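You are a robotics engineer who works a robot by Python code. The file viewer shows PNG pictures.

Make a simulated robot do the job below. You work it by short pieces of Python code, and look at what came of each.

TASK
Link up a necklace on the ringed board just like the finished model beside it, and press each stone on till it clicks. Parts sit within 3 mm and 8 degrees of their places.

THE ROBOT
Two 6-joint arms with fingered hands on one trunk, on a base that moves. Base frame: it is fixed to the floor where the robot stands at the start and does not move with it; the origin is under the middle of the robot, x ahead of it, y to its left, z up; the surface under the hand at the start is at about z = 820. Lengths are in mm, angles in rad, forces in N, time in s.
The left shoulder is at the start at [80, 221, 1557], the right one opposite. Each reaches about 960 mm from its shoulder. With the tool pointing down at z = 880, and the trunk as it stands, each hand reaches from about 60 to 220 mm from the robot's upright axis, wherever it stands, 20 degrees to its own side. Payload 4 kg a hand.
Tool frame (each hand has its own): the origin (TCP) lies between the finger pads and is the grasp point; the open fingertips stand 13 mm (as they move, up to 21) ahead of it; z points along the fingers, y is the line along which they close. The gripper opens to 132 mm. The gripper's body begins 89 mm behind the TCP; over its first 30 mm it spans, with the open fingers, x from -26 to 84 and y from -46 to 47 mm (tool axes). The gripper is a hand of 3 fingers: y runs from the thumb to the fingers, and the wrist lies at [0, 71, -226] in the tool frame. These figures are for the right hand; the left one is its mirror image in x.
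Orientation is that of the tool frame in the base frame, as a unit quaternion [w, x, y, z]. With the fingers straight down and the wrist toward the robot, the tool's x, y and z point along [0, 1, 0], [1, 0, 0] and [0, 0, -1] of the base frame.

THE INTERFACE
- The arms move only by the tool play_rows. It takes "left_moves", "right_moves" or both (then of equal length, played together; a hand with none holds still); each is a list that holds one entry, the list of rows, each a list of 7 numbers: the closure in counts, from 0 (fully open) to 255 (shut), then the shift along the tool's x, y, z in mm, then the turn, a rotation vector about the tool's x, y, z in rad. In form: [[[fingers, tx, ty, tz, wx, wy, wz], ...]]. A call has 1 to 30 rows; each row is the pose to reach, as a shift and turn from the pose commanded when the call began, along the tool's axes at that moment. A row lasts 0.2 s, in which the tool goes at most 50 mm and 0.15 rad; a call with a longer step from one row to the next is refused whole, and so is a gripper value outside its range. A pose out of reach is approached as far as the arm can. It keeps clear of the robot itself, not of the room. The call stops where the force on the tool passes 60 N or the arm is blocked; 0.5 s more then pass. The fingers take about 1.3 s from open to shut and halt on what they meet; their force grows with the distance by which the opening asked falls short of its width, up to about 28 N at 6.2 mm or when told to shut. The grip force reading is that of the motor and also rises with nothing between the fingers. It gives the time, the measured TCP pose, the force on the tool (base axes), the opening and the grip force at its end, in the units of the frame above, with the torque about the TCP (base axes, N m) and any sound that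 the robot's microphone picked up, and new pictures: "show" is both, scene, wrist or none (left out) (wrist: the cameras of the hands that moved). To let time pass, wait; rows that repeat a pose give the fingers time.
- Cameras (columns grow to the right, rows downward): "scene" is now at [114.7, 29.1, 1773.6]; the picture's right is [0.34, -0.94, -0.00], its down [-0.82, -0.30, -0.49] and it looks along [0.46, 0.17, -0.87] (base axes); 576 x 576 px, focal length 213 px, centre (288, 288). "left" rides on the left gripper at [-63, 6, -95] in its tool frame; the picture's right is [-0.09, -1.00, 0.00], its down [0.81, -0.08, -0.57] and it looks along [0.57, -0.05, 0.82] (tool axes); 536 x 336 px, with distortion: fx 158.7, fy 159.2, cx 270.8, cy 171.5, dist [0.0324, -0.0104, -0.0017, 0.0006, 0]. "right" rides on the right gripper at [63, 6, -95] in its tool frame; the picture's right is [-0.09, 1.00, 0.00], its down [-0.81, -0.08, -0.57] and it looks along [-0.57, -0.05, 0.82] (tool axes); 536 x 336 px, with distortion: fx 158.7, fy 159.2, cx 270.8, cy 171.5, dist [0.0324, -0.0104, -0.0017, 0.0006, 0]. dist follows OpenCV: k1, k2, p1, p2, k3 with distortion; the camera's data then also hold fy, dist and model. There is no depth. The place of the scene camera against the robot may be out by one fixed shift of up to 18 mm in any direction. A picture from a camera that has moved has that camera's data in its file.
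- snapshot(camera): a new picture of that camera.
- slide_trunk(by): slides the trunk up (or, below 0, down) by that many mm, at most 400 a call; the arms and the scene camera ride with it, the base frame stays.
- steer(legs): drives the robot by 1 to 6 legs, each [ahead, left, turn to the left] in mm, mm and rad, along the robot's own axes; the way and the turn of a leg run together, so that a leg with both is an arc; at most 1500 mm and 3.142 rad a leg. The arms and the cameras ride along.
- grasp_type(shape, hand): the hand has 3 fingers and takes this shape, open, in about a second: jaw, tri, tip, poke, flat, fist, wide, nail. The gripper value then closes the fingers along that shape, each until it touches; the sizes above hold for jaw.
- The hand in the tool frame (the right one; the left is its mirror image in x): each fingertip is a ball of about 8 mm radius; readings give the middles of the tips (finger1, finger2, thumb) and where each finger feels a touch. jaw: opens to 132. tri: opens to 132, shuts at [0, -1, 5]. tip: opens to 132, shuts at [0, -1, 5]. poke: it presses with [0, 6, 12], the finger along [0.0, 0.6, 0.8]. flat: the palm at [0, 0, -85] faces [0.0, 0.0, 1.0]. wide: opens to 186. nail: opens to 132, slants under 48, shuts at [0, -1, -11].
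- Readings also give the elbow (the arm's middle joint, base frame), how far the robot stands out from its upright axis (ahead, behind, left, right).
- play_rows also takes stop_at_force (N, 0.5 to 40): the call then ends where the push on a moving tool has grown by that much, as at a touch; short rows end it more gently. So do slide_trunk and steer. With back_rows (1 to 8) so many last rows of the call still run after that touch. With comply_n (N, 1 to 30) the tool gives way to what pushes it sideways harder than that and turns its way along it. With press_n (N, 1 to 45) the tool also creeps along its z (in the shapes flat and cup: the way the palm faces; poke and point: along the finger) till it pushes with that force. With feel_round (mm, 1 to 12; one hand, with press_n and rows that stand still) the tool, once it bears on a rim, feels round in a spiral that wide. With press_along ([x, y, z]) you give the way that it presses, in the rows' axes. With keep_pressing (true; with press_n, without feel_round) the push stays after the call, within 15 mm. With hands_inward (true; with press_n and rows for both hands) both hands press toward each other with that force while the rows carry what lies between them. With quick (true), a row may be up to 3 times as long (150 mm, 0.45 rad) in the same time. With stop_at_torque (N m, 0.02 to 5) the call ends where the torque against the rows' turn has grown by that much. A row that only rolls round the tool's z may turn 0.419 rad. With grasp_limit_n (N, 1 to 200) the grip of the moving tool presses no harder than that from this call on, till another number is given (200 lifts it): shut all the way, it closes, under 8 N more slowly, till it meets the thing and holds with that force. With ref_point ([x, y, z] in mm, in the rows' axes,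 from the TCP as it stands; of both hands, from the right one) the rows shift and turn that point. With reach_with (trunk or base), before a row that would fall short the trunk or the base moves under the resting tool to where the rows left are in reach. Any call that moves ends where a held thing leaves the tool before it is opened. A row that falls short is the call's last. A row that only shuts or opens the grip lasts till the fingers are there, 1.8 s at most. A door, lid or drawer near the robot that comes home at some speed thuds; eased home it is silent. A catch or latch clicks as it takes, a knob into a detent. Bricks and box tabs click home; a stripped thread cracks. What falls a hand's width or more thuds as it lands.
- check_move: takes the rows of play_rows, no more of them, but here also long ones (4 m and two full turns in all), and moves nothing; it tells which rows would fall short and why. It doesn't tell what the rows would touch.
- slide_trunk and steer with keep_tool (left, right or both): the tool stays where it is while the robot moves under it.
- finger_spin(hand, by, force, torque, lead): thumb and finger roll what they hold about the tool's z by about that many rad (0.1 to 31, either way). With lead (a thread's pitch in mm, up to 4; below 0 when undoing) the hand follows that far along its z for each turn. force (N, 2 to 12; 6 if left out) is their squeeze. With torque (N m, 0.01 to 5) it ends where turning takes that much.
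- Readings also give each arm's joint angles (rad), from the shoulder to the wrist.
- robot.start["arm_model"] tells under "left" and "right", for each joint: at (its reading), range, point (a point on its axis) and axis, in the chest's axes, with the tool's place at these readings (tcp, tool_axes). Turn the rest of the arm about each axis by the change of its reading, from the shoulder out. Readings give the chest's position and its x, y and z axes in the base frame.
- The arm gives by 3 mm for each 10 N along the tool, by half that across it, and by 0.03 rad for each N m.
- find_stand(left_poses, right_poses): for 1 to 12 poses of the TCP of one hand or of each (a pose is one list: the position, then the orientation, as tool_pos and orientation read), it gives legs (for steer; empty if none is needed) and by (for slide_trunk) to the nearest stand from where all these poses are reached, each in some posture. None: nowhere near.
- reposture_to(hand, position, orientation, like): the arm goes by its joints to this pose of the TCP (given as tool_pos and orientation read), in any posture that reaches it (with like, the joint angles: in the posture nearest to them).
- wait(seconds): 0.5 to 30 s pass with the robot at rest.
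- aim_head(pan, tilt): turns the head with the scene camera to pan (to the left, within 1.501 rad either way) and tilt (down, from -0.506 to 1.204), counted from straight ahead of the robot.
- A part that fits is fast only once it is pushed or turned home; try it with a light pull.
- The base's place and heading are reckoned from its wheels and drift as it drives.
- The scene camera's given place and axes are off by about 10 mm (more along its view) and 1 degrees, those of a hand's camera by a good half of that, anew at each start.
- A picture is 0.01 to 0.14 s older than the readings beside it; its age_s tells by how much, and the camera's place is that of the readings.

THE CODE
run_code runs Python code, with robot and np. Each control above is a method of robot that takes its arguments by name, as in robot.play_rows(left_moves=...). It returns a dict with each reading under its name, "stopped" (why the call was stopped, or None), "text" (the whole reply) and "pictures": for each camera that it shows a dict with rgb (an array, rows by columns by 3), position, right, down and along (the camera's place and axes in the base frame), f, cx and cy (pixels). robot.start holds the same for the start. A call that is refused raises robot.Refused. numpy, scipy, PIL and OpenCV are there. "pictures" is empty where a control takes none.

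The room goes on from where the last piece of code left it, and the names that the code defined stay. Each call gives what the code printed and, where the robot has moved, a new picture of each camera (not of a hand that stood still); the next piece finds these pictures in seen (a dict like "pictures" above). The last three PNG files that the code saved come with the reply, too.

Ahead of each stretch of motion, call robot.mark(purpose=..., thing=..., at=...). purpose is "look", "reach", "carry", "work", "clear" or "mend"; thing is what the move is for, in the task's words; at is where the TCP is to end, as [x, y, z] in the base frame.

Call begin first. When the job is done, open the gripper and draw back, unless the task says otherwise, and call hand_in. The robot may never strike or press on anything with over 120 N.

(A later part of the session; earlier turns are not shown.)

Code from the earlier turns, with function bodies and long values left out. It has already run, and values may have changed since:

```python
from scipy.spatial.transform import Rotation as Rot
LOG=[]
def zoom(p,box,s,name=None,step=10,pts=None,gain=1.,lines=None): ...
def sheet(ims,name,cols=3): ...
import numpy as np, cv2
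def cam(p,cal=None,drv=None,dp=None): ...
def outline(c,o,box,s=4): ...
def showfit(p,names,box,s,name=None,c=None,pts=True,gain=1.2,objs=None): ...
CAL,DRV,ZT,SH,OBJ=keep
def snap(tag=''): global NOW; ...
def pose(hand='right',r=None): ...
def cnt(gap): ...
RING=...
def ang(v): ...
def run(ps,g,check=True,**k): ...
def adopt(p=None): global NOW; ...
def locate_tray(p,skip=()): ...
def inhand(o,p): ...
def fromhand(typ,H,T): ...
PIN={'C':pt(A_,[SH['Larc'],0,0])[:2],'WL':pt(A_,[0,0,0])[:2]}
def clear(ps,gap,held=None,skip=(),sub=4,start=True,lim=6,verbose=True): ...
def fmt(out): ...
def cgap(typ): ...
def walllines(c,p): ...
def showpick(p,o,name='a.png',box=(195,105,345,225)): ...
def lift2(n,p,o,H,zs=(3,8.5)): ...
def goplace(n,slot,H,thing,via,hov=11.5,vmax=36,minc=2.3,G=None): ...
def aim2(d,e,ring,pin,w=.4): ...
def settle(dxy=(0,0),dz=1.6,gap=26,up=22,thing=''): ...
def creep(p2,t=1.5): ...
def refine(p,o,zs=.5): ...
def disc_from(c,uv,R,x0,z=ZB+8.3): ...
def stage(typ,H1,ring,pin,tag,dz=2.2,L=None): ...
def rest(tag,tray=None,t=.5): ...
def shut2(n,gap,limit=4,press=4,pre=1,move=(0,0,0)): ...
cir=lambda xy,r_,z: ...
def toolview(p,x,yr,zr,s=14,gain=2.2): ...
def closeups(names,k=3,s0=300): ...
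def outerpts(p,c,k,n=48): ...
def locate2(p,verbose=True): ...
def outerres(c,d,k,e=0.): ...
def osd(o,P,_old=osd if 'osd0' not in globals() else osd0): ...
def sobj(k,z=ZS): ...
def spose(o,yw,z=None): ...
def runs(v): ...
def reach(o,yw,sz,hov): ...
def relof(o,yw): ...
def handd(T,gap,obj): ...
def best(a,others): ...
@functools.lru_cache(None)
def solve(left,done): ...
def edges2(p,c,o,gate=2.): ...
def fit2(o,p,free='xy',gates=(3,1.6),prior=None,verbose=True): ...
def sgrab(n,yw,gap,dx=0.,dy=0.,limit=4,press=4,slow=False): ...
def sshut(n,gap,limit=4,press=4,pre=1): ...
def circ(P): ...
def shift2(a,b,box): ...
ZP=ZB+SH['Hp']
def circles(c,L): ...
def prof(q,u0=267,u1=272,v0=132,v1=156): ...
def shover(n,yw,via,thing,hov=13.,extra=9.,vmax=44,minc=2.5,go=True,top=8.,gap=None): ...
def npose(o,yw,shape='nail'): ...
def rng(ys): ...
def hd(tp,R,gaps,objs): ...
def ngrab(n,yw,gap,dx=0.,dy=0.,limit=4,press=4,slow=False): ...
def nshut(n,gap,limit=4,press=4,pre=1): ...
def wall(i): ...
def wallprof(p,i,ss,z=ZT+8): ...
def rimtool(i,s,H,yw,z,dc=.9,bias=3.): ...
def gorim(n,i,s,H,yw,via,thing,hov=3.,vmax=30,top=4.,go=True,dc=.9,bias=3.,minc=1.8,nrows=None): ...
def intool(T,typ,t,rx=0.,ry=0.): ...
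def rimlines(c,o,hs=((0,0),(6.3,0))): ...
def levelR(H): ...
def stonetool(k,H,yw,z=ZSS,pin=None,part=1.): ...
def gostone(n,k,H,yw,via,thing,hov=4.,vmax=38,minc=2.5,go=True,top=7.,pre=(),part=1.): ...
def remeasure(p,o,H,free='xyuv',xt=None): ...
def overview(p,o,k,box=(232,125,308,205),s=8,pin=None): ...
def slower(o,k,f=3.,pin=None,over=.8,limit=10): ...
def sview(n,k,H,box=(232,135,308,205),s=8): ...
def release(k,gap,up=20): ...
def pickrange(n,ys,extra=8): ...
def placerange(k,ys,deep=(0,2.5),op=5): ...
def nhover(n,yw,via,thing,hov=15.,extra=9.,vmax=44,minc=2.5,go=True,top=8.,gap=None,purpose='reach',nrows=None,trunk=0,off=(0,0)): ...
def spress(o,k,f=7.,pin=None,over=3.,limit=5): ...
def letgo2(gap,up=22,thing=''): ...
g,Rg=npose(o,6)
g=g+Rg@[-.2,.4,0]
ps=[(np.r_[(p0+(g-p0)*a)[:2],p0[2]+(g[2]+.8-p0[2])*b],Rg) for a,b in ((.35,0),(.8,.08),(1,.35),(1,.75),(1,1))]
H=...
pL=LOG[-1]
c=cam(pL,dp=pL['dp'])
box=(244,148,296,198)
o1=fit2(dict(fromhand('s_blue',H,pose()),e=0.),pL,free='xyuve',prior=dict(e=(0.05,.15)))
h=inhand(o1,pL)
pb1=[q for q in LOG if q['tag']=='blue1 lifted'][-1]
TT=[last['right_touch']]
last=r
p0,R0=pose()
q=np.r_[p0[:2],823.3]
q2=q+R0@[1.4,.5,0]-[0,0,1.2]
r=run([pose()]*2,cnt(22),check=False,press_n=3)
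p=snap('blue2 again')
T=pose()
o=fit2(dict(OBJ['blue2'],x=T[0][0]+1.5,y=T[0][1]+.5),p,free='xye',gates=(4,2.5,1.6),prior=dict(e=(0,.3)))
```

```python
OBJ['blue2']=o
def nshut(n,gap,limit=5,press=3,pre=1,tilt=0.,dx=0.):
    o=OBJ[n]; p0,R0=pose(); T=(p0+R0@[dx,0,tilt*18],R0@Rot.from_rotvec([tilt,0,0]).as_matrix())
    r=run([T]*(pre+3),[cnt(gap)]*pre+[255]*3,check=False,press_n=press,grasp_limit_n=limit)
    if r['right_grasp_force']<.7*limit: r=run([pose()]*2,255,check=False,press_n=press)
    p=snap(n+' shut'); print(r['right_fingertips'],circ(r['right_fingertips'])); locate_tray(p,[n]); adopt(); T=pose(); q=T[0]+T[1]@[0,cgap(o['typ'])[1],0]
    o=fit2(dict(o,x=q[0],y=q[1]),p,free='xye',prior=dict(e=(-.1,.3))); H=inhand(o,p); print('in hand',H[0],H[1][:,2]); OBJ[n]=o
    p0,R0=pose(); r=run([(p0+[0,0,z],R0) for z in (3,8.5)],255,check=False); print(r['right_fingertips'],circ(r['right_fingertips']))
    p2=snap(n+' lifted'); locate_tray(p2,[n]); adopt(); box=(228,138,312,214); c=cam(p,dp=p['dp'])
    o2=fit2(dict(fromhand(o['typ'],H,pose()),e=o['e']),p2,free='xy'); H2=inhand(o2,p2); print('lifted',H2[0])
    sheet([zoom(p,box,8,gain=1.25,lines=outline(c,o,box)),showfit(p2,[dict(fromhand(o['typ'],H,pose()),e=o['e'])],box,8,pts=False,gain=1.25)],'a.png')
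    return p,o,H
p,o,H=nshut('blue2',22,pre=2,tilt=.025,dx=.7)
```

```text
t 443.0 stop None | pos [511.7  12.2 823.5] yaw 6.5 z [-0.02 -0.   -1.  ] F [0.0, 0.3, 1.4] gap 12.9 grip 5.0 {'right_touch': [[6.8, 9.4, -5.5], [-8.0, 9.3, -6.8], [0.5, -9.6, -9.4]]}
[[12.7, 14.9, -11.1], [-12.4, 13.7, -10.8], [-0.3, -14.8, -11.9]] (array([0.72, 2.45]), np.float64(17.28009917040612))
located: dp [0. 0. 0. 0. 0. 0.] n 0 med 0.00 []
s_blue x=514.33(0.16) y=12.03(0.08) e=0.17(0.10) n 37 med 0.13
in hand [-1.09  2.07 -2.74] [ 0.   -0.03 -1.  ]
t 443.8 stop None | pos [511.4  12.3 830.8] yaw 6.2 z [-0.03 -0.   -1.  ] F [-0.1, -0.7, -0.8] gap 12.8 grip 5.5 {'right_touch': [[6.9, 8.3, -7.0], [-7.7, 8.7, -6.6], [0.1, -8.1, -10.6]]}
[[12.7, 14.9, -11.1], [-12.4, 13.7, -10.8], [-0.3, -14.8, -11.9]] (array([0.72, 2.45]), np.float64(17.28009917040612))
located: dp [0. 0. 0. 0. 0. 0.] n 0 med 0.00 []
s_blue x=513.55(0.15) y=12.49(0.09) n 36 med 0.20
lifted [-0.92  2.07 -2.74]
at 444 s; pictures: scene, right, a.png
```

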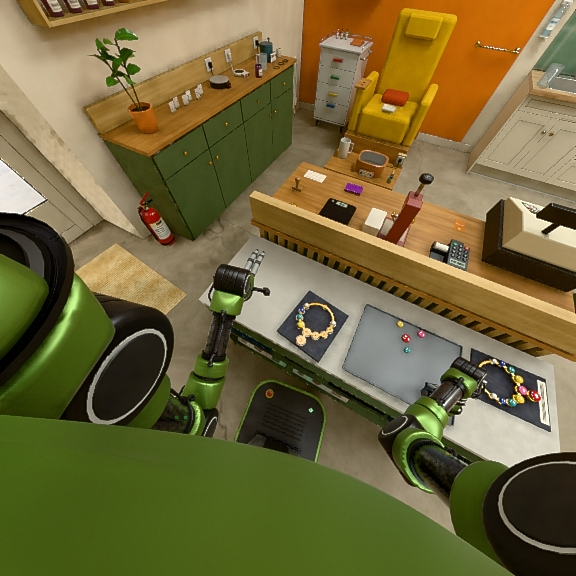

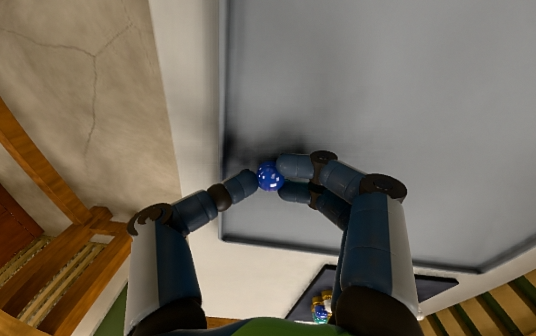

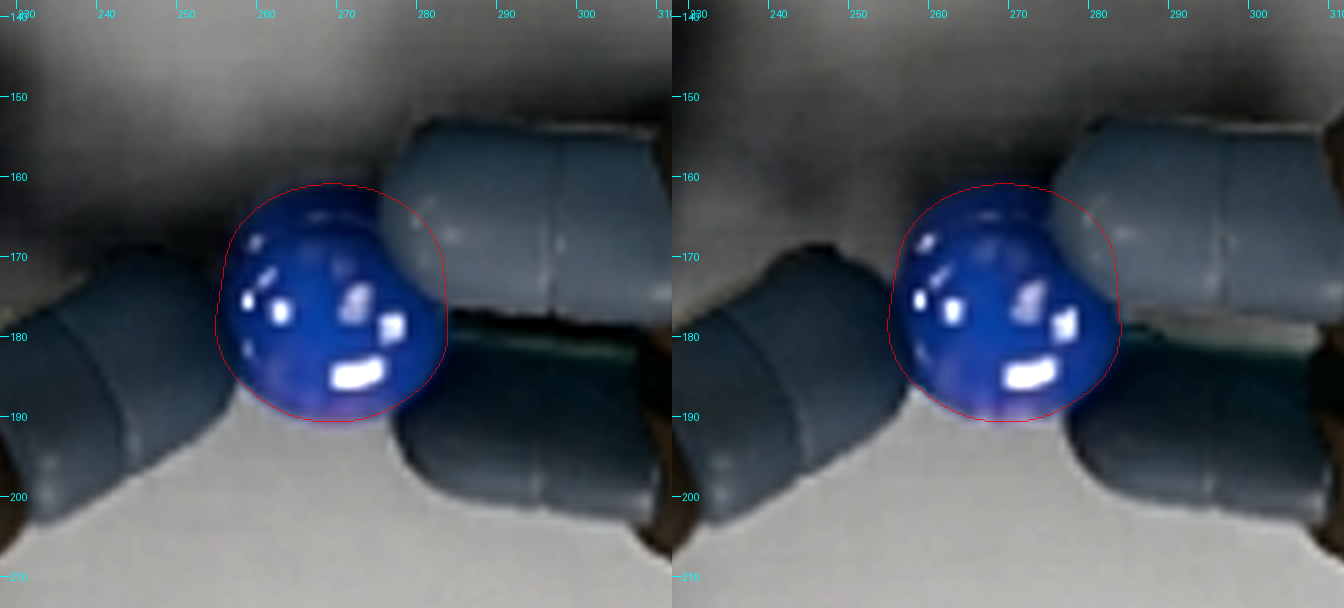

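```python
H=(np.array([-.55,2.1,-3.25]),H[1])
p,o=gostone('blue2','BR',H,74,[((555,110,833),None),((618,285,845),None),((-10,-26,8),'e')],'blue stone',vmax=36,hov=5.5,top=6,part=0.)
o1,h=remeasure(p,o,H,free='xy')
overview(p,o,'BR',box=(238,135,298,200),s=11); print(RING['BR'],PIN['BR'])
```

```text
16 rows {} to [664.24 425.73 856.18] 74 (np.float64(5.9), np.float64(124.5), 83)
  seated {'hand-L2': (4.4, 0.0), 'hand-L6': (2.0, 0.0), 'hand-sWR': (5.5, 0.0)} | open {'hand-L6': (4.0, 0.0)} (np.float64(7.7), np.float64(125.6), 75)
ik err max 0.0 qmin [-0.53 -0.04  0.    1.18 -0.53 -1.93 -0.9 ] qmax [ 0.63  0.23  0.    1.44 -0.49 -1.87 -0.81] end [-0.53  0.23  0.    1.18 -0.5  -1.9  -0.83]
t 448.1 stop None | pos [666.1 423.7 855.7] yaw 74.1 z [ 0.  0. -1.] F [-0.3, -0.9, 0.2] gap 12.3 grip 5.3 {'right_touch': [[6.9, 9.5, -7.4], [-7.0, 8.4, -6.2], [0.3, -8.8, -9.7]]}
located2: dp [-0.33  0.97 -0.13 -0.06 -1.02 -0.71] e -0.08 n 141 med 0.15 ['WL', 'BL', 'TL', 'YL', 'P', 'YR', 'TR', 'BR']
stone off pin [ 0.87 -0.27] over tip 4.6 tips [[11.9, 13.4, -11.6], [-12.4, 13.7, -10.8], [-0.3, -14.8, -11.9]]
s_blue x=666.37(0.12) y=427.55(0.19) e=0.02(0.13) n 35 med 0.34
in hand [-0.64  2.35 -3.25] axis [ 0.   -0.03 -1.  ] was [-0.55  2.1  -3.25] [ 0.   -0.03 -1.  ]
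[665.48 426.96] [665.35 427.6 ]
at 448 s; pictures: scene, right, a.png
```

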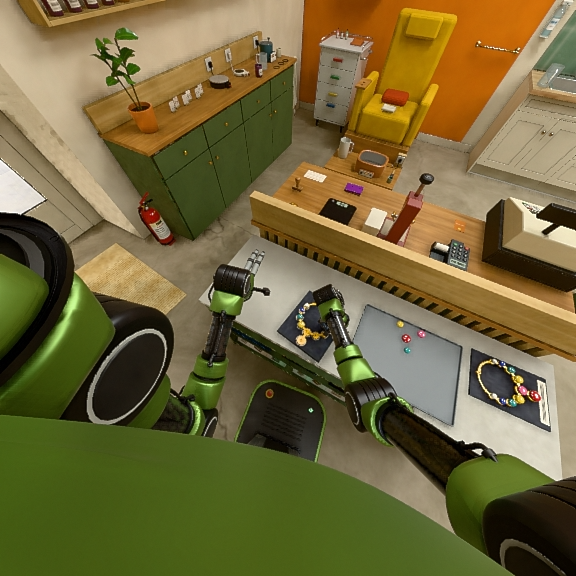

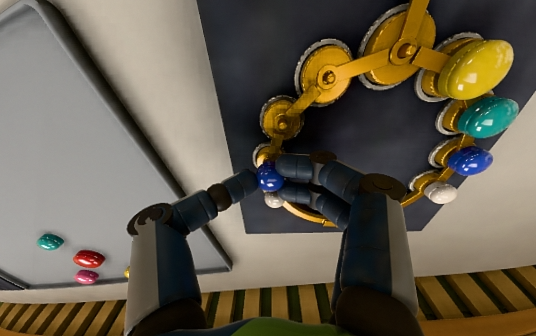

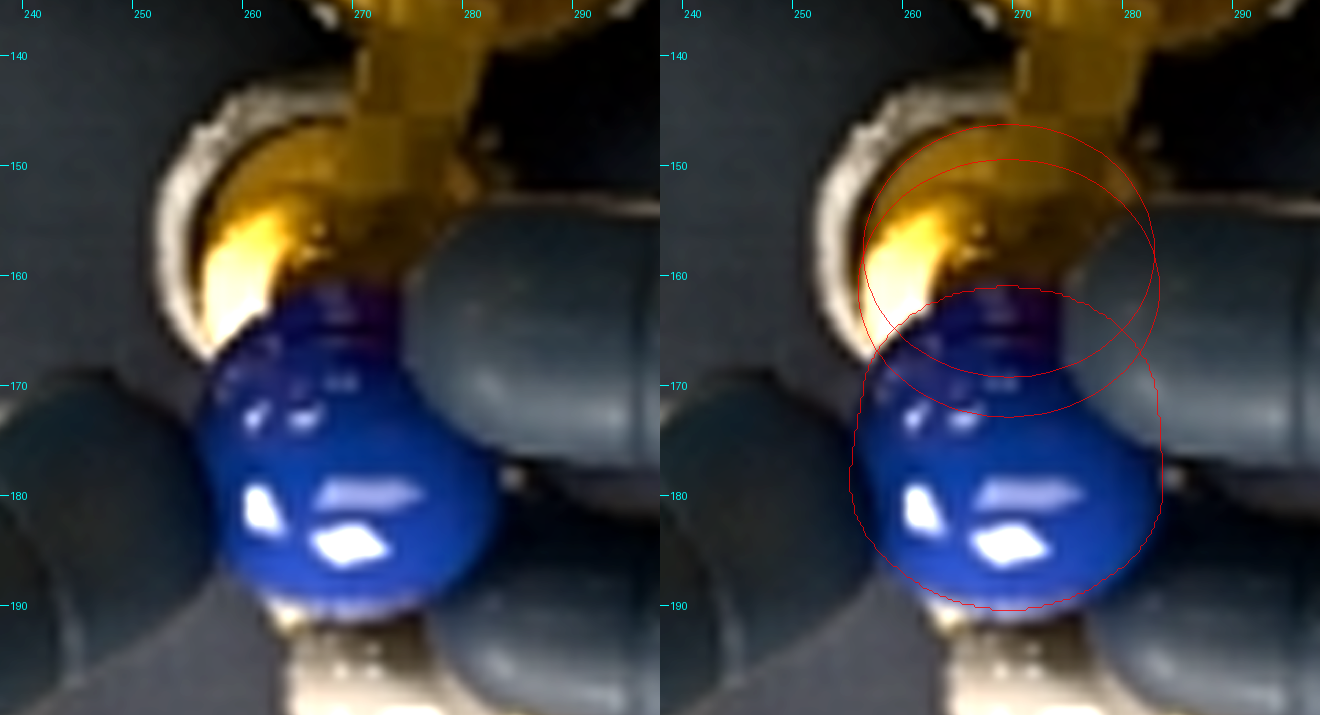

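```python
r=spress(o,'BR',over=3.5); print(r['right_moment'])
p,o=sview('blue2','BR',H,box=(238,140,298,200),s=11)
```

```text
t 449.9 stop None | pos [664.2 424.7 845.1] yaw 74.1 z [ 0.  0. -1.] F [-0.7, 0.1, 4.0] gap 12.7 grip 5.4 {'right_touch': [[7.4, 8.9, -7.4], [-6.6, 9.2, -6.9], [0.7, -9.0, -12.1]], 'heard': 'snap'}
  >> ['heard: snap']
[-0.02, 0.01, 0.02]
located2: dp [ 0.13 -0.17 -0.47  1.03 -0.62 -0.73] e -0.10 n 140 med 0.16 ['WL', 'BL', 'TL', 'YL', 'P', 'YR', 'TR', 'BR', 'WR']
stone off pin [-0.03 -0.67] over seat -1.6 tips [[11.9, 13.4, -11.6], [-12.4, 13.7, -10.8], [-0.3, -14.8, -11.9]]
at 450 s; pictures: scene, right, a.png
```

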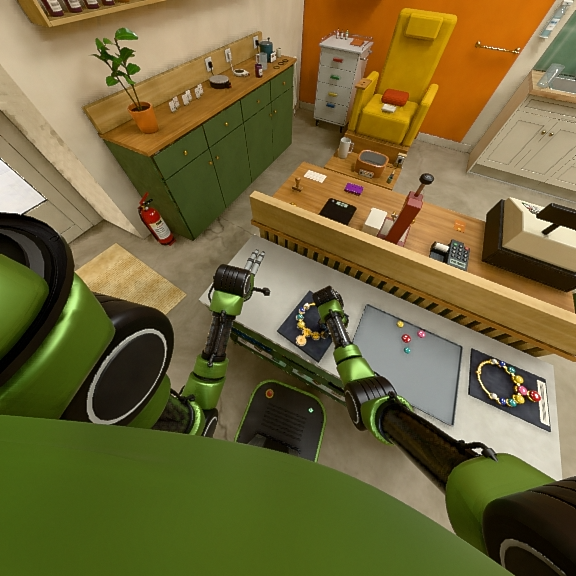

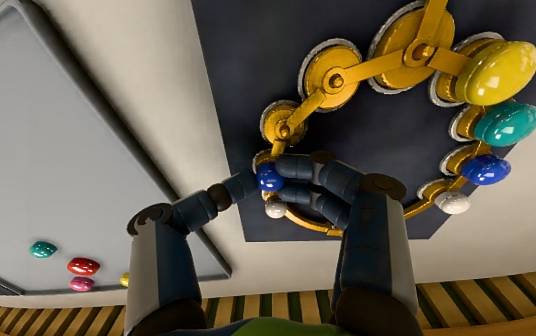

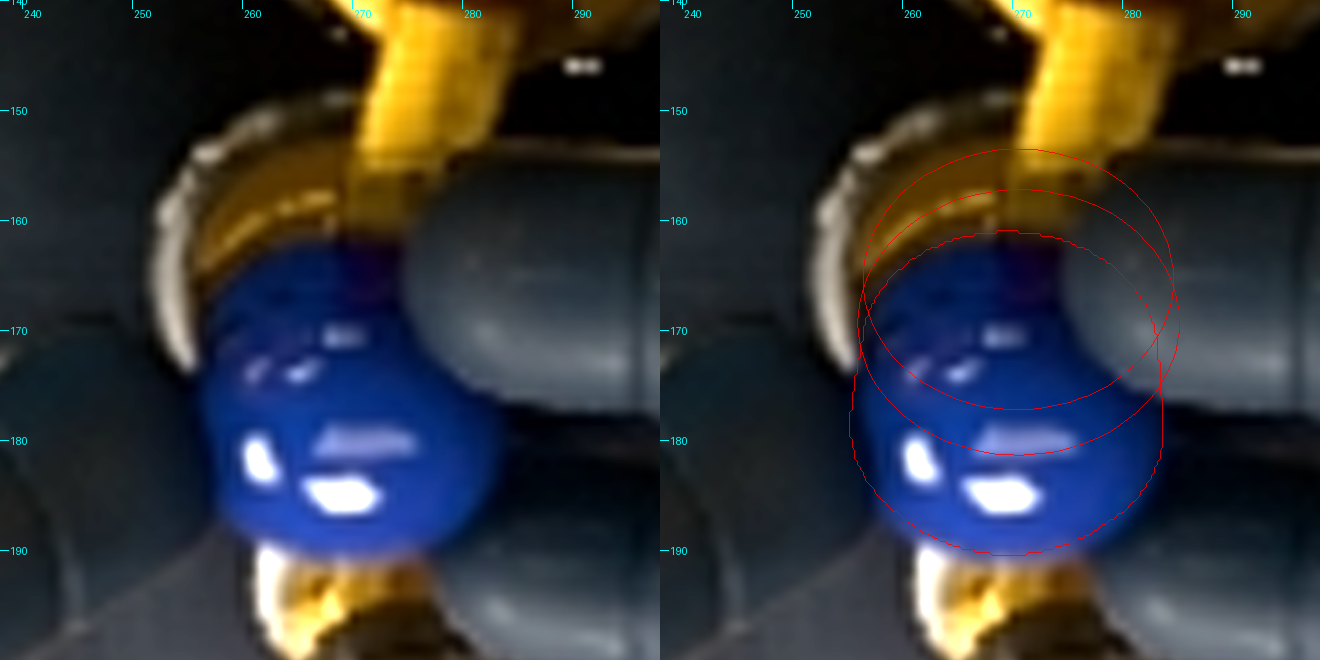

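```python
p,o=release('BR',22,up=21)
pickrange('teal1',range(100,145,10)); placerange('TR',range(180,200,4),deep=(0,1.5))
```

```text
t 451.2 stop None | pos [664.2 423.8 864.3] yaw 74.1 z [ 0.  0. -1.] F [-1.3, 0.8, -0.1] gap 21.5 grip 0.2 {}
located2: dp [-0.2   0.42 -0.49  0.25 -0.71 -0.76] e -0.10 n 167 med 0.14 ['WL', 'BL', 'TL', 'YL', 'P', 'YR', 'TR', 'BR', 'WR']
s_blue x=665.19(0.36) y=427.24(0.16) z=849.12(0.63) e=-0.15(0.11) n 62 med 0.16
over ZS 1.9181367919499053 off ring [-0.29  0.29]
   100 [51.7, 70.2, 91.0] {}
   110 [58.1, 60.4, 98.0] {}
   120 [64.2, 49.2, 104.0] {}
   130 [69.8, 36.0, 108.0] {}
   140 [74.1, 20.5, 111.0] {}
  180 {'L5': 3.1, 'sBR': 2.0} | {'L6': 3.5, 'L5': 1.7, 'sBR': 1.9} |  [65.1, 34.9, 155.0] [62.1, 33.0, 172.0]
  184 {'L5': 3.6, 'sBR': 3.5} | {'L5': 2.3, 'sBR': 3.5} |  [67.1, 29.3, 157.0] [64.0, 27.6, 173.0]
  188 {} | {'L5': 3.0} |  [68.8, 23.3, 158.0] [65.6, 21.8, 174.0]
  192 {} | {'L5': 3.7} |  [70.3, 16.9, 159.0] [67.0, 15.6, 175.0]
  196 {} | {} |  [71.4, 10.2, 160.0] [68.1, 9.3, 176.0]
at 451 s; pictures: scene, right, a.png
```

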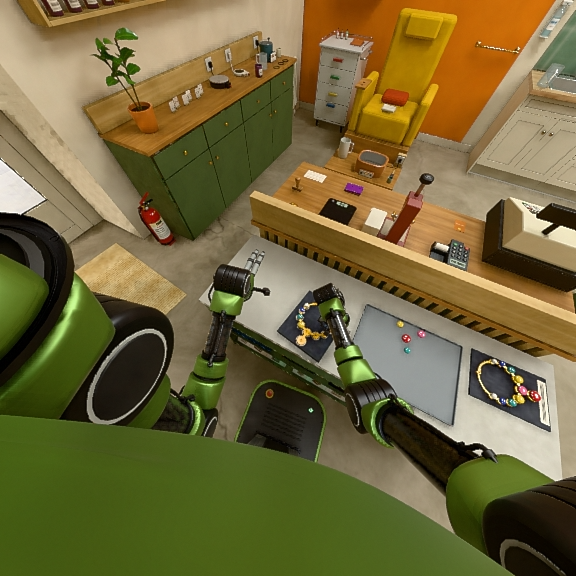

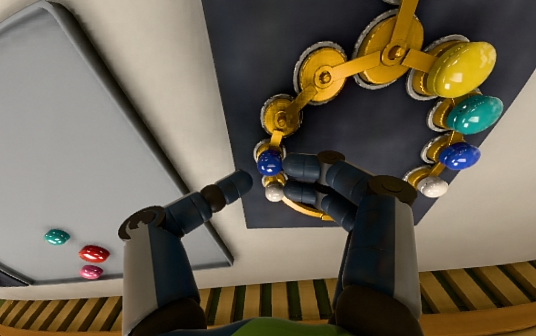

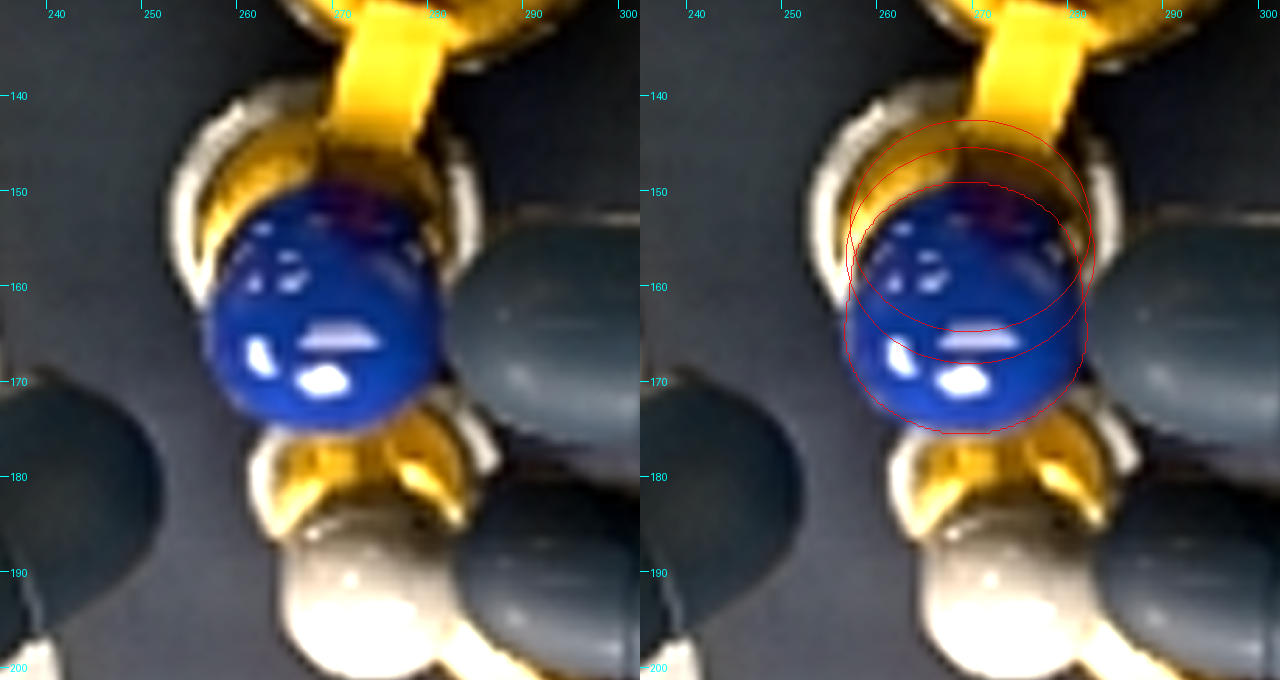

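```python
p,o,gap=nhover('teal1',124,[((666,385,869),None),((682,190,860),None)],'teal stone')
```

```text
12 rows gap 28.4 {} | down {'hand-teal1': (4.0, 1.0)} to [690.24  92.98 822.51] 124 (np.float64(66.5), np.float64(44.2), 105)
ik err max 0.1 qmin [-0.49 -0.01  0.    1.28 -0.7  -1.9  -2.28] qmax [ 0.31  0.18  0.    1.49 -0.52 -0.89 -0.94] end [ 0.31  0.03  0.    1.37 -0.53 -0.89 -2.26]
t 453.9 stop None | pos [689.3  91.5 839.6] yaw 123.7 z [ 0. -0. -1.] F [0.4, -1.5, 0.0] gap 28.6 grip 0.0 {}
located: dp [-0.63 -0.15 -0.13  0.02 -0.52 -0.03] n 88 med 0.07 []
s_teal x=689.50(0.08) y=94.29(0.08) e=-0.10(0.07) n 78 med 0.14
moved 0.09719677064754251 0.05287167324395625 | off [-1.48 -2.13 16.73]
at 454 s; pictures: scene, right, a.png
```

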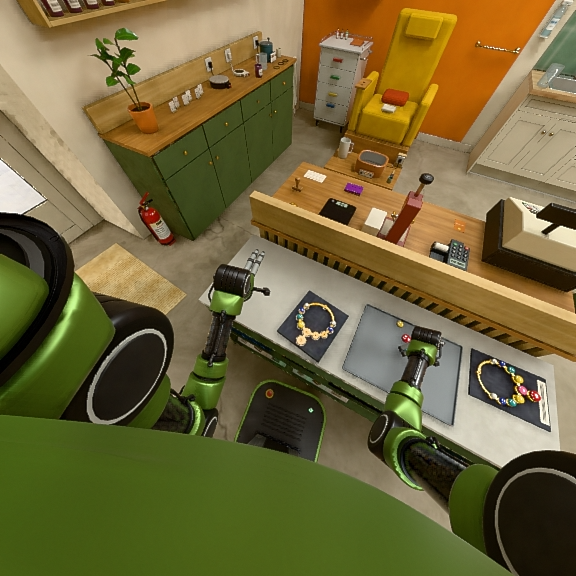

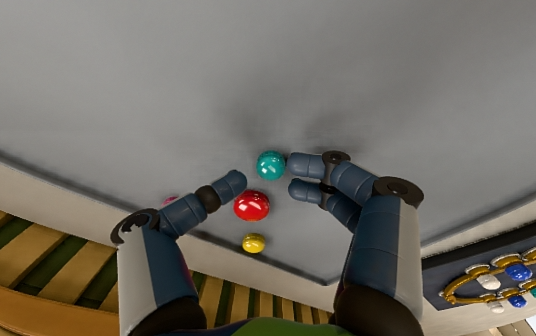

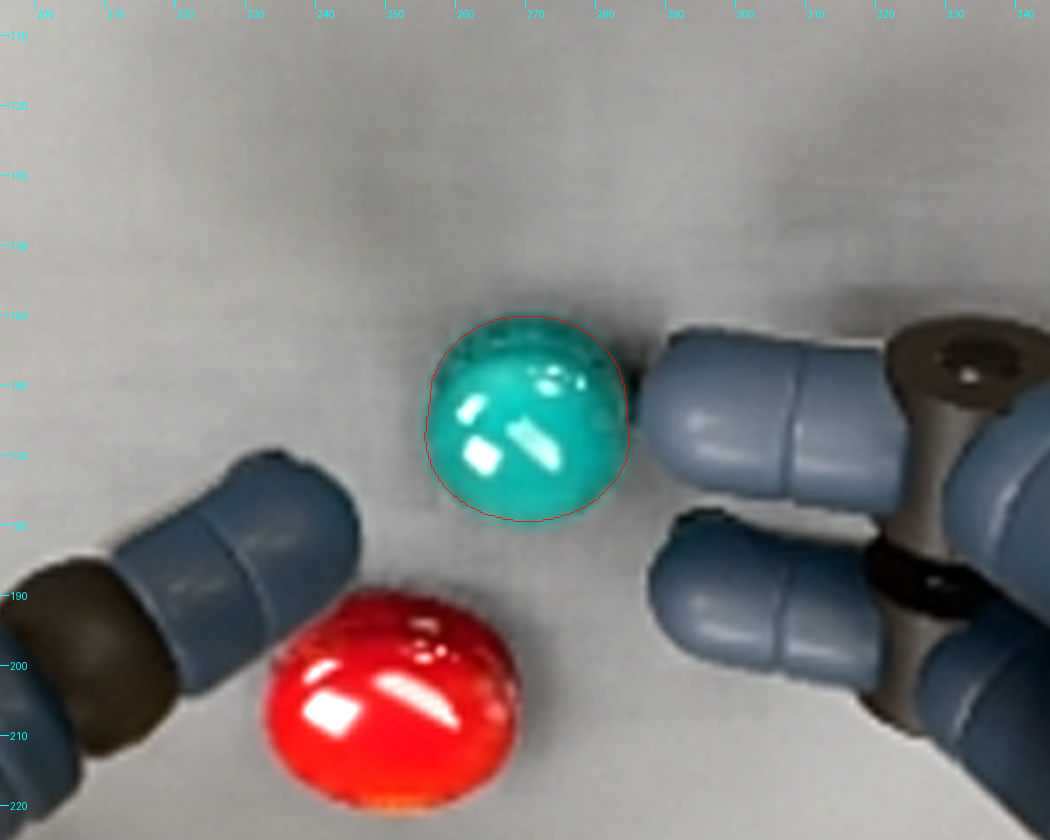

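```python
def ngrab(n,yw,gap,limit=5,press=3,tilt=.025,slow=False,dy=0.):
    o=OBJ[n]; g,Rg=npose(o,yw); g=g+Rg@[.3,dy,0]; p0,R0=pose()
    ps=[(np.r_[g[:2],p0[2]+(g[2]+1.3-p0[2])*b],Rg@Rot.from_rotvec([tilt*min(1,b*1.2),0,0]).as_matrix()) for b in (.2,.6,.9,1)]
    r=run(ps,cnt(gap),check=False,**(dict(stop_at_force=3) if slow else {}))
    p=snap(n+' down'); locate_tray(p,[n]); adopt(); o=fit2(o,p,free='xy'); h=inhand(o,p); print('before shut',h[0],h[1][:,2])
    if h[0][2]>2.2 or r['right_force'][2]>8:
        showpick(p,o); print('BLOCKED',pose()[0]-g); return p,o,None
    OBJ[n]=o; dx=h[0][0]+.4; dx=0. if abs(dx)<.35 else dx
    return nshut(n,gap,limit,press,pre=2 if h[0][2]>-1.3 or dx else 1,dx=dx)
p,o,H=ngrab('teal1',124,gap)
```

```text
t 455.0 stop None | pos [690.3  94.5 823.5] yaw 124.1 z [ 0.01 -0.02 -1.  ] F [0.4, -0.4, -0.2] gap 28.6 grip 0.0 {}
located: dp [-0.04 -0.72  0.33  0.28  0.45  0.36] n 96 med 0.09 []
s_teal x=689.52(0.07) y=94.35(0.06) n 93 med 0.15
before shut [-0.32  0.77 -1.73] [ 0.   -0.03 -1.  ]
t 457.5 stop None | pos [688.8  93.4 822.2] yaw 124.1 z [ 0.01 -0.02 -1.  ] F [0.6, 0.2, 3.4] gap 16.9 grip 5.0 {'right_touch': [[7.8, 10.0, -9.9], [-8.5, 13.4, -4.7], [0.1, -10.8, -10.3]]}
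[[11.7, 15.6, -11.0], [-12.3, 16.1, -11.2], [-0.2, -17.2, -12.6]] (array([-0.6,  1.5]), np.float64(18.707660349339704))
located: dp [ 0.48 -0.32  0.22  0.24  0.15  0.26] n 91 med 0.10 []
s_teal x=688.79(0.11) y=95.58(0.16) e=-0.04(0.09) n 49 med 0.18
in hand [-0.72  2.17 -3.35] [-0.   -0.03 -1.  ]
t 459.0 stop None | pos [688.5  93.3 828.8] yaw 124.1 z [ 0.01 -0.02 -1.  ] F [0.0, 0.2, -0.3] gap 16.7 grip 5.5 {'right_touch': [[7.9, 9.6, -8.9], [-7.0, 11.9, -6.7], [0.2, -10.4, -9.5]]}
[[11.7, 15.6, -11.0], [-12.0, 15.4, -10.3], [-0.2, -17.2, -12.6]] (array([-0.03,  1.3 ]), np.float64(18.49784430604745))
located: dp [ 0.24  0.15  0.44 -0.24  0.4  -0.06] n 86 med 0.08 []
s_teal x=688.47(0.11) y=95.53(0.13) n 50 med 0.27
lifted [-0.48  2.49 -3.35]
at 459 s; pictures: scene, right, a.png
```

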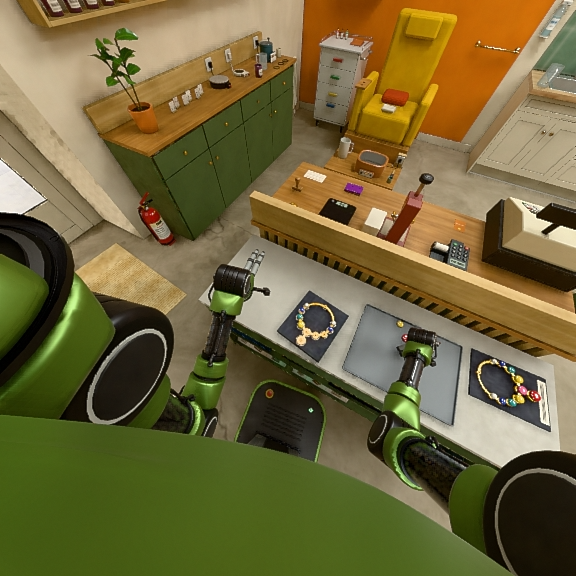

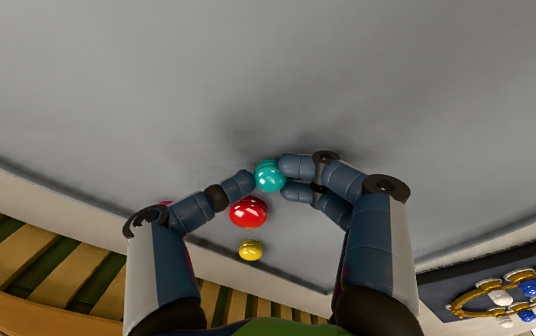

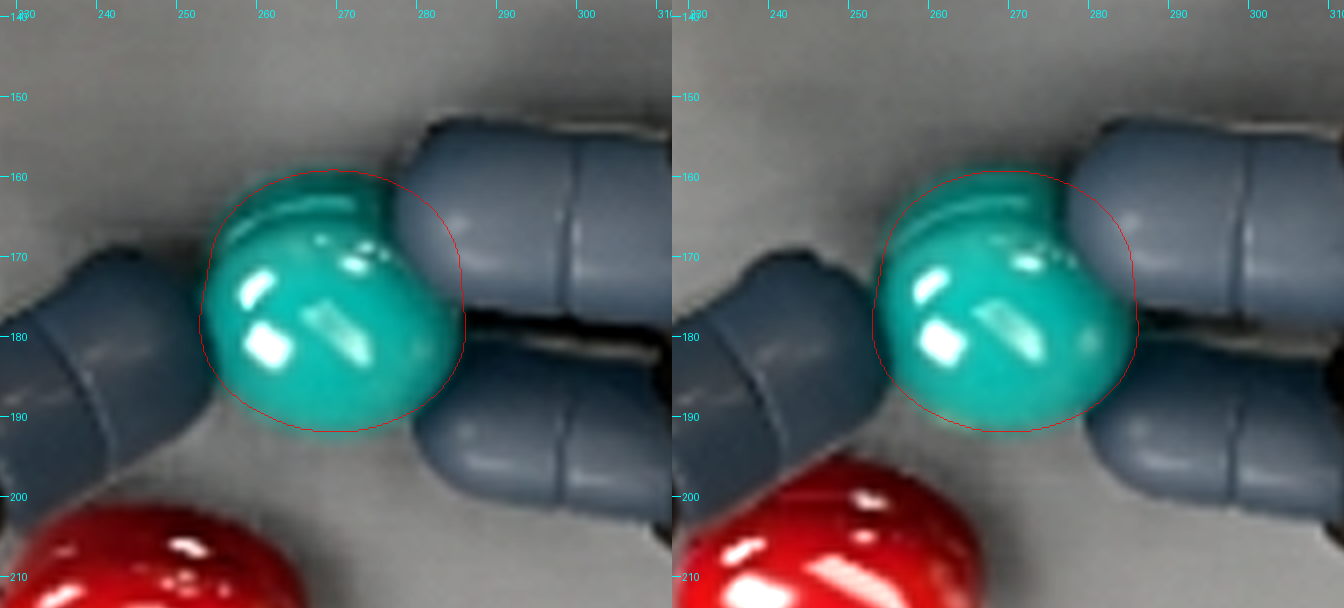

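```python
H=(np.array([-.3,2.1,-3.1]),H[1])
p,o=gostone('teal1','TR',H,191,[((678,160,833),None),((655,280,844),None),((632,390,861),None),((-3,-20,8),'e')],'teal stone',vmax=34,hov=5.5,top=6.5,part=0.)
o1,h=remeasure(p,o,H,free='xy')
overview(p,o,'TR',box=(238,135,298,200),s=11); print(RING['TR'],PIN['TR'])
```

```text
15 rows {} to [639.97 447.31 856.33] 191 (np.float64(67.9), np.float64(18.0), 167)
  seated {'hand-L6': (5.4, 0.0), 'hand-L5': (3.7, 0.0)} | open {'hand-sBR': (5.8, 0.0)} (np.float64(69.7), np.float64(18.7), 158)
ik err max 0.2 qmin [-0.54 -0.22  0.    1.38 -0.55 -0.84 -2.76] qmax [ 0.26 -0.    0.    1.69 -0.24 -0.81 -2.25] end [-0.54 -0.13  0.    1.6  -0.29 -0.82 -2.69]
t 462.3 stop None | pos [642.9 449.5 857.9] yaw -169.0 z [ 0.  0. -1.] F [0.1, 1.1, -0.2] gap 16.7 grip 4.7 {'right_touch': [[8.2, 9.9, -8.7], [-7.2, 10.9, -6.5], [0.0, -11.2, -8.5]]}
located2: dp [ 0.97 -0.22  0.1   0.43  0.77  0.29] e 0.01 n 148 med 0.22 ['C', 'BL', 'TL', 'YL', 'P', 'YR', 'TR', 'BR', 'WR', 'R']
stone off pin [3.03 1.36] over tip 7.1 tips [[11.7, 15.6, -11.0], [-11.8, 16.5, -11.7], [-0.2, -16.4, -11.9]]
s_teal x=641.55(0.13) y=449.03(0.08) e=0.06(0.09) n 48 med 0.20
in hand [-0.64  1.35 -3.1 ] axis [-0.   -0.03 -1.  ] was [-0.3  2.1 -3.1] [-0.   -0.03 -1.  ]
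[638.17 446.8 ] [637.85 447.2 ]
at 462 s; pictures: scene, right, a.png
```

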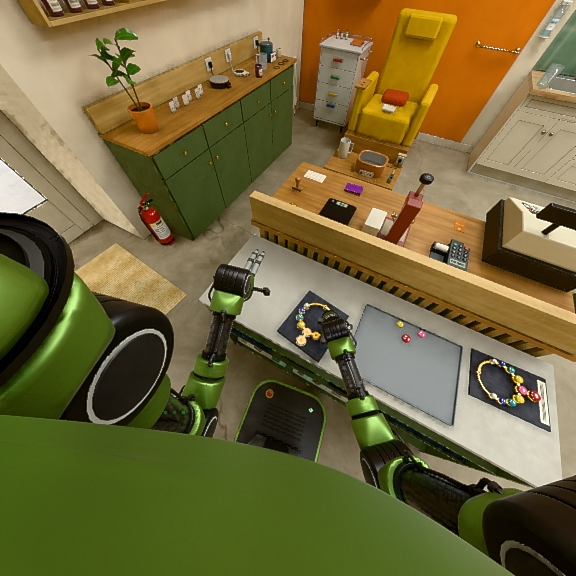

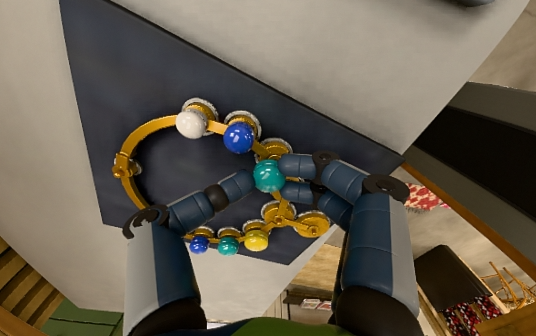

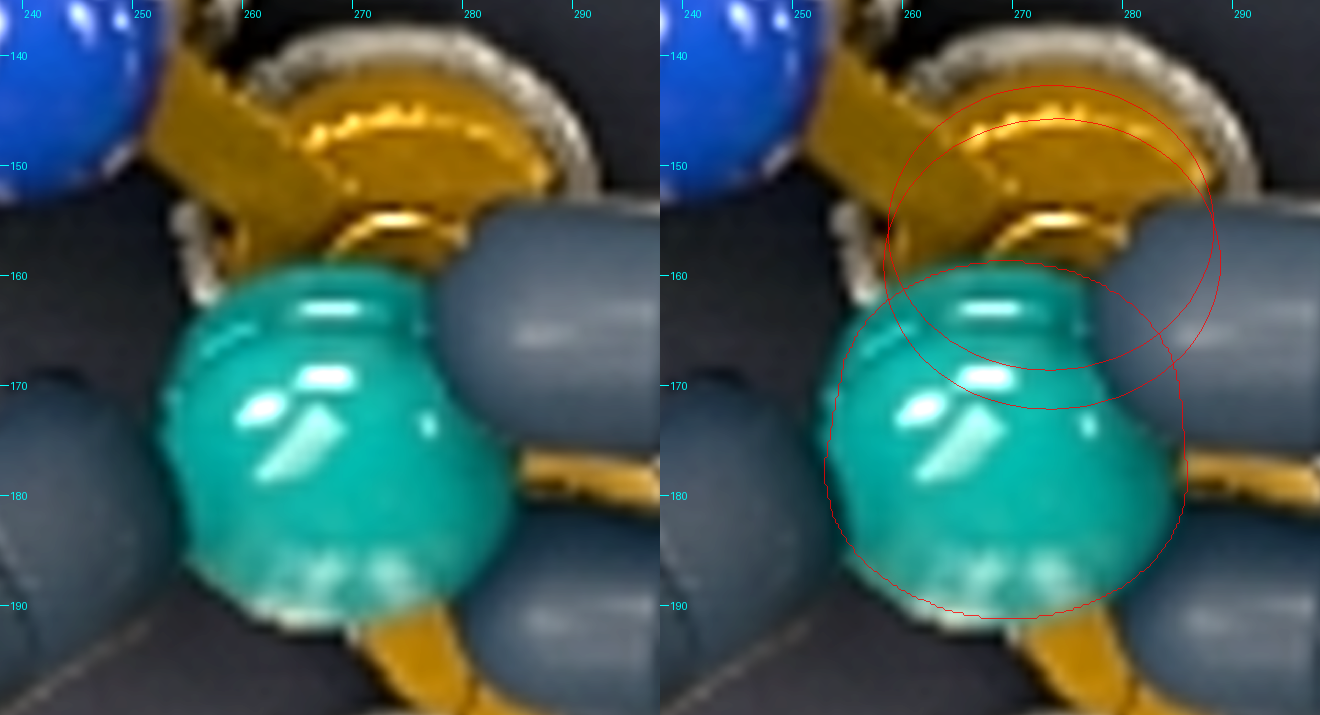

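```python
H=(np.array([-.5,1.5,-3.0]),H[1]); PIN['TR']=np.array([637.95,446.6])
def closer(n,k,H,over=2.5):
    o=fromhand(OBJ[n]['typ'],H,pose()); p0,R0=pose(); d=PIN[k]-[o['x'],o['y']]; dz=o['z']-ZP-over
    r=run([(p0+[d[0]*.8,d[1]*.8,-dz*.2],R0),(p0+[d[0],d[1],-dz*.6],R0),(p0+[d[0],d[1],-dz],R0)],255,check=False)
    p=snap(n+' over2 '+k); locate2(p); adopt(); o=fromhand(OBJ[n]['typ'],H,pose()); o['e']=-.1
    print('stone off pin',np.array([o['x'],o['y']])-PIN[k],'over tip %.1f'%(o['z']-ZP),'tips',r['right_fingertips']); remeasure(p,o,H,free='xy'); overview(p,o,k,box=(236,135,302,205),s=10); return p,o
p,o=closer('teal1','TR',H)
```

```text
t 463.4 stop None | pos [639.2 447.3 852.6] yaw -169.0 z [ 0.  0. -1.] F [0.0, 0.6, 0.4] gap 16.7 grip 4.9 {'right_touch': [[8.5, 10.1, -8.7], [-7.7, 11.8, -6.7], [-0.7, -10.5, -8.5]]}
located2: dp [-0.03  0.58 -0.3   0.01 -0.9  -0.14] e 0.00 n 149 med 0.19 ['C', 'BL', 'TL', 'YL', 'P', 'TR', 'BR', 'WR', 'R']
stone off pin [-0.72  0.86] over tip 1.7 tips [[11.7, 15.6, -11.0], [-11.8, 16.5, -11.7], [-0.2, -16.4, -11.9]]
s_teal x=637.70(0.13) y=447.83(0.08) e=0.06(0.08) n 50 med 0.17
in hand [-0.77  0.97 -3.  ] axis [-0.   -0.03 -1.  ] was [-0.5  1.5 -3. ] [-0.   -0.03 -1.  ]
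at 463 s; pictures: scene, right, a.png
```

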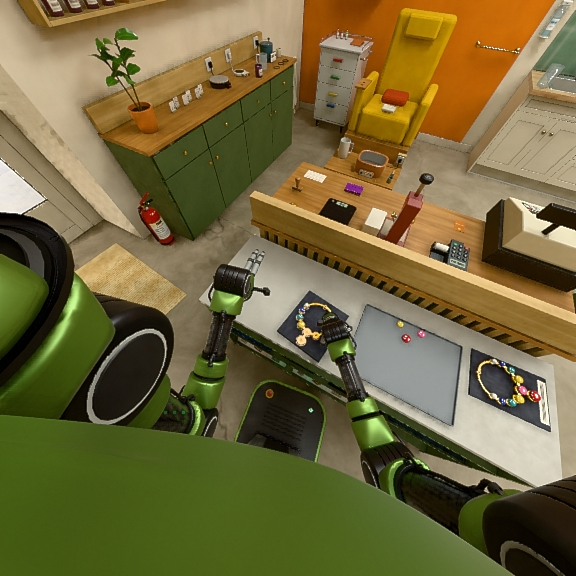

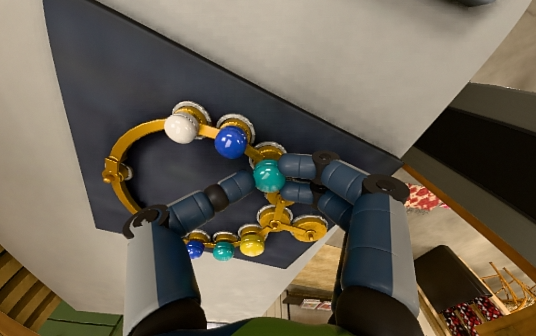

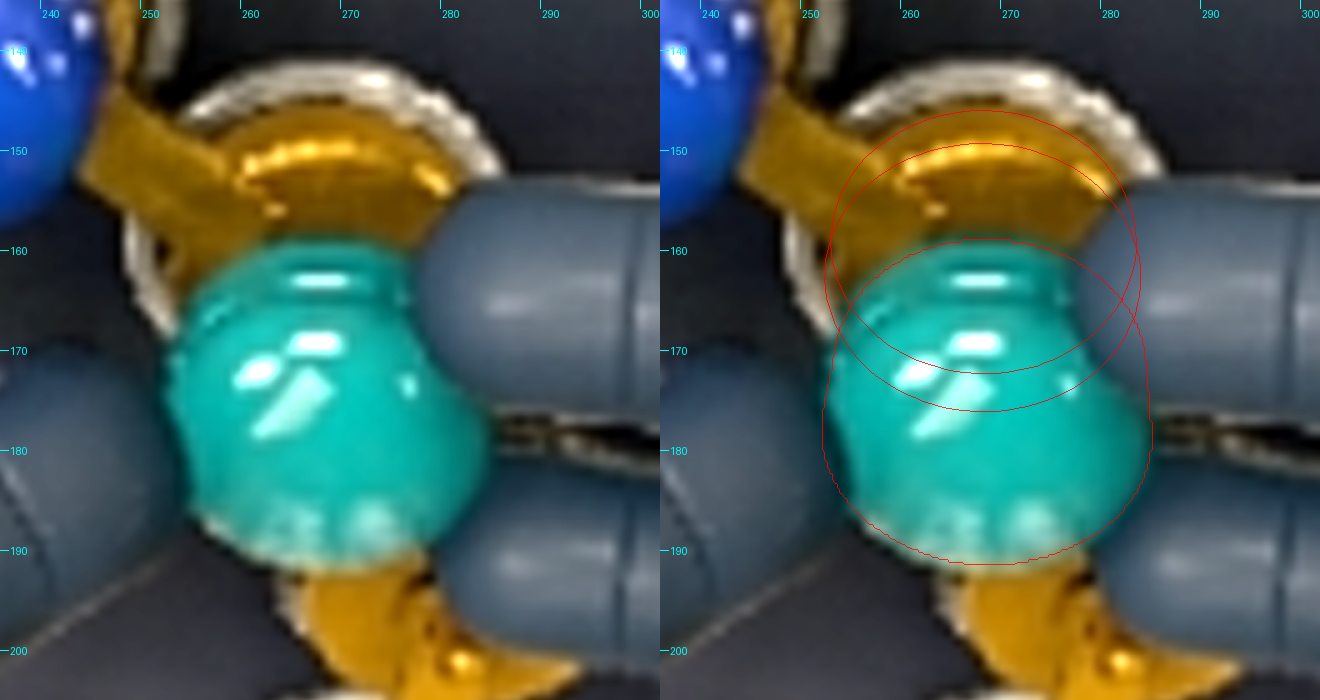

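```python
r=spress(o,'TR',over=3.5,pin=(637.7,446.5)); print(r['right_moment'])
p,o=sview('teal1','TR',H,box=(238,140,298,200),s=11)
```

```text
t 465.1 stop None | pos [637.2 446.3 844.3] yaw -169.0 z [ 0.01  0.   -1.  ] F [-0.8, -1.2, 3.9] gap 16.5 grip 5.1 {'right_touch': [[7.8, 10.2, -8.9], [-6.6, 11.5, -6.4], [-0.3, -11.1, -10.3]], 'heard': 'snap'}
  >> ['heard: snap']
[0.04, -0.01, -0.02]
located2: dp [ 0.92 -0.25  0.91 -0.96  0.56  0.42] e 0.05 n 148 med 0.21 ['C', 'BL', 'TL', 'YL', 'P', 'TR', 'BR', 'WR', 'R']
stone off pin [-0.55  0.05] over seat -1.5 tips [[11.7, 15.6, -11.0], [-11.8, 16.5, -11.7], [-0.2, -16.4, -13.3]]
at 465 s; pictures: scene, right, a.png
```

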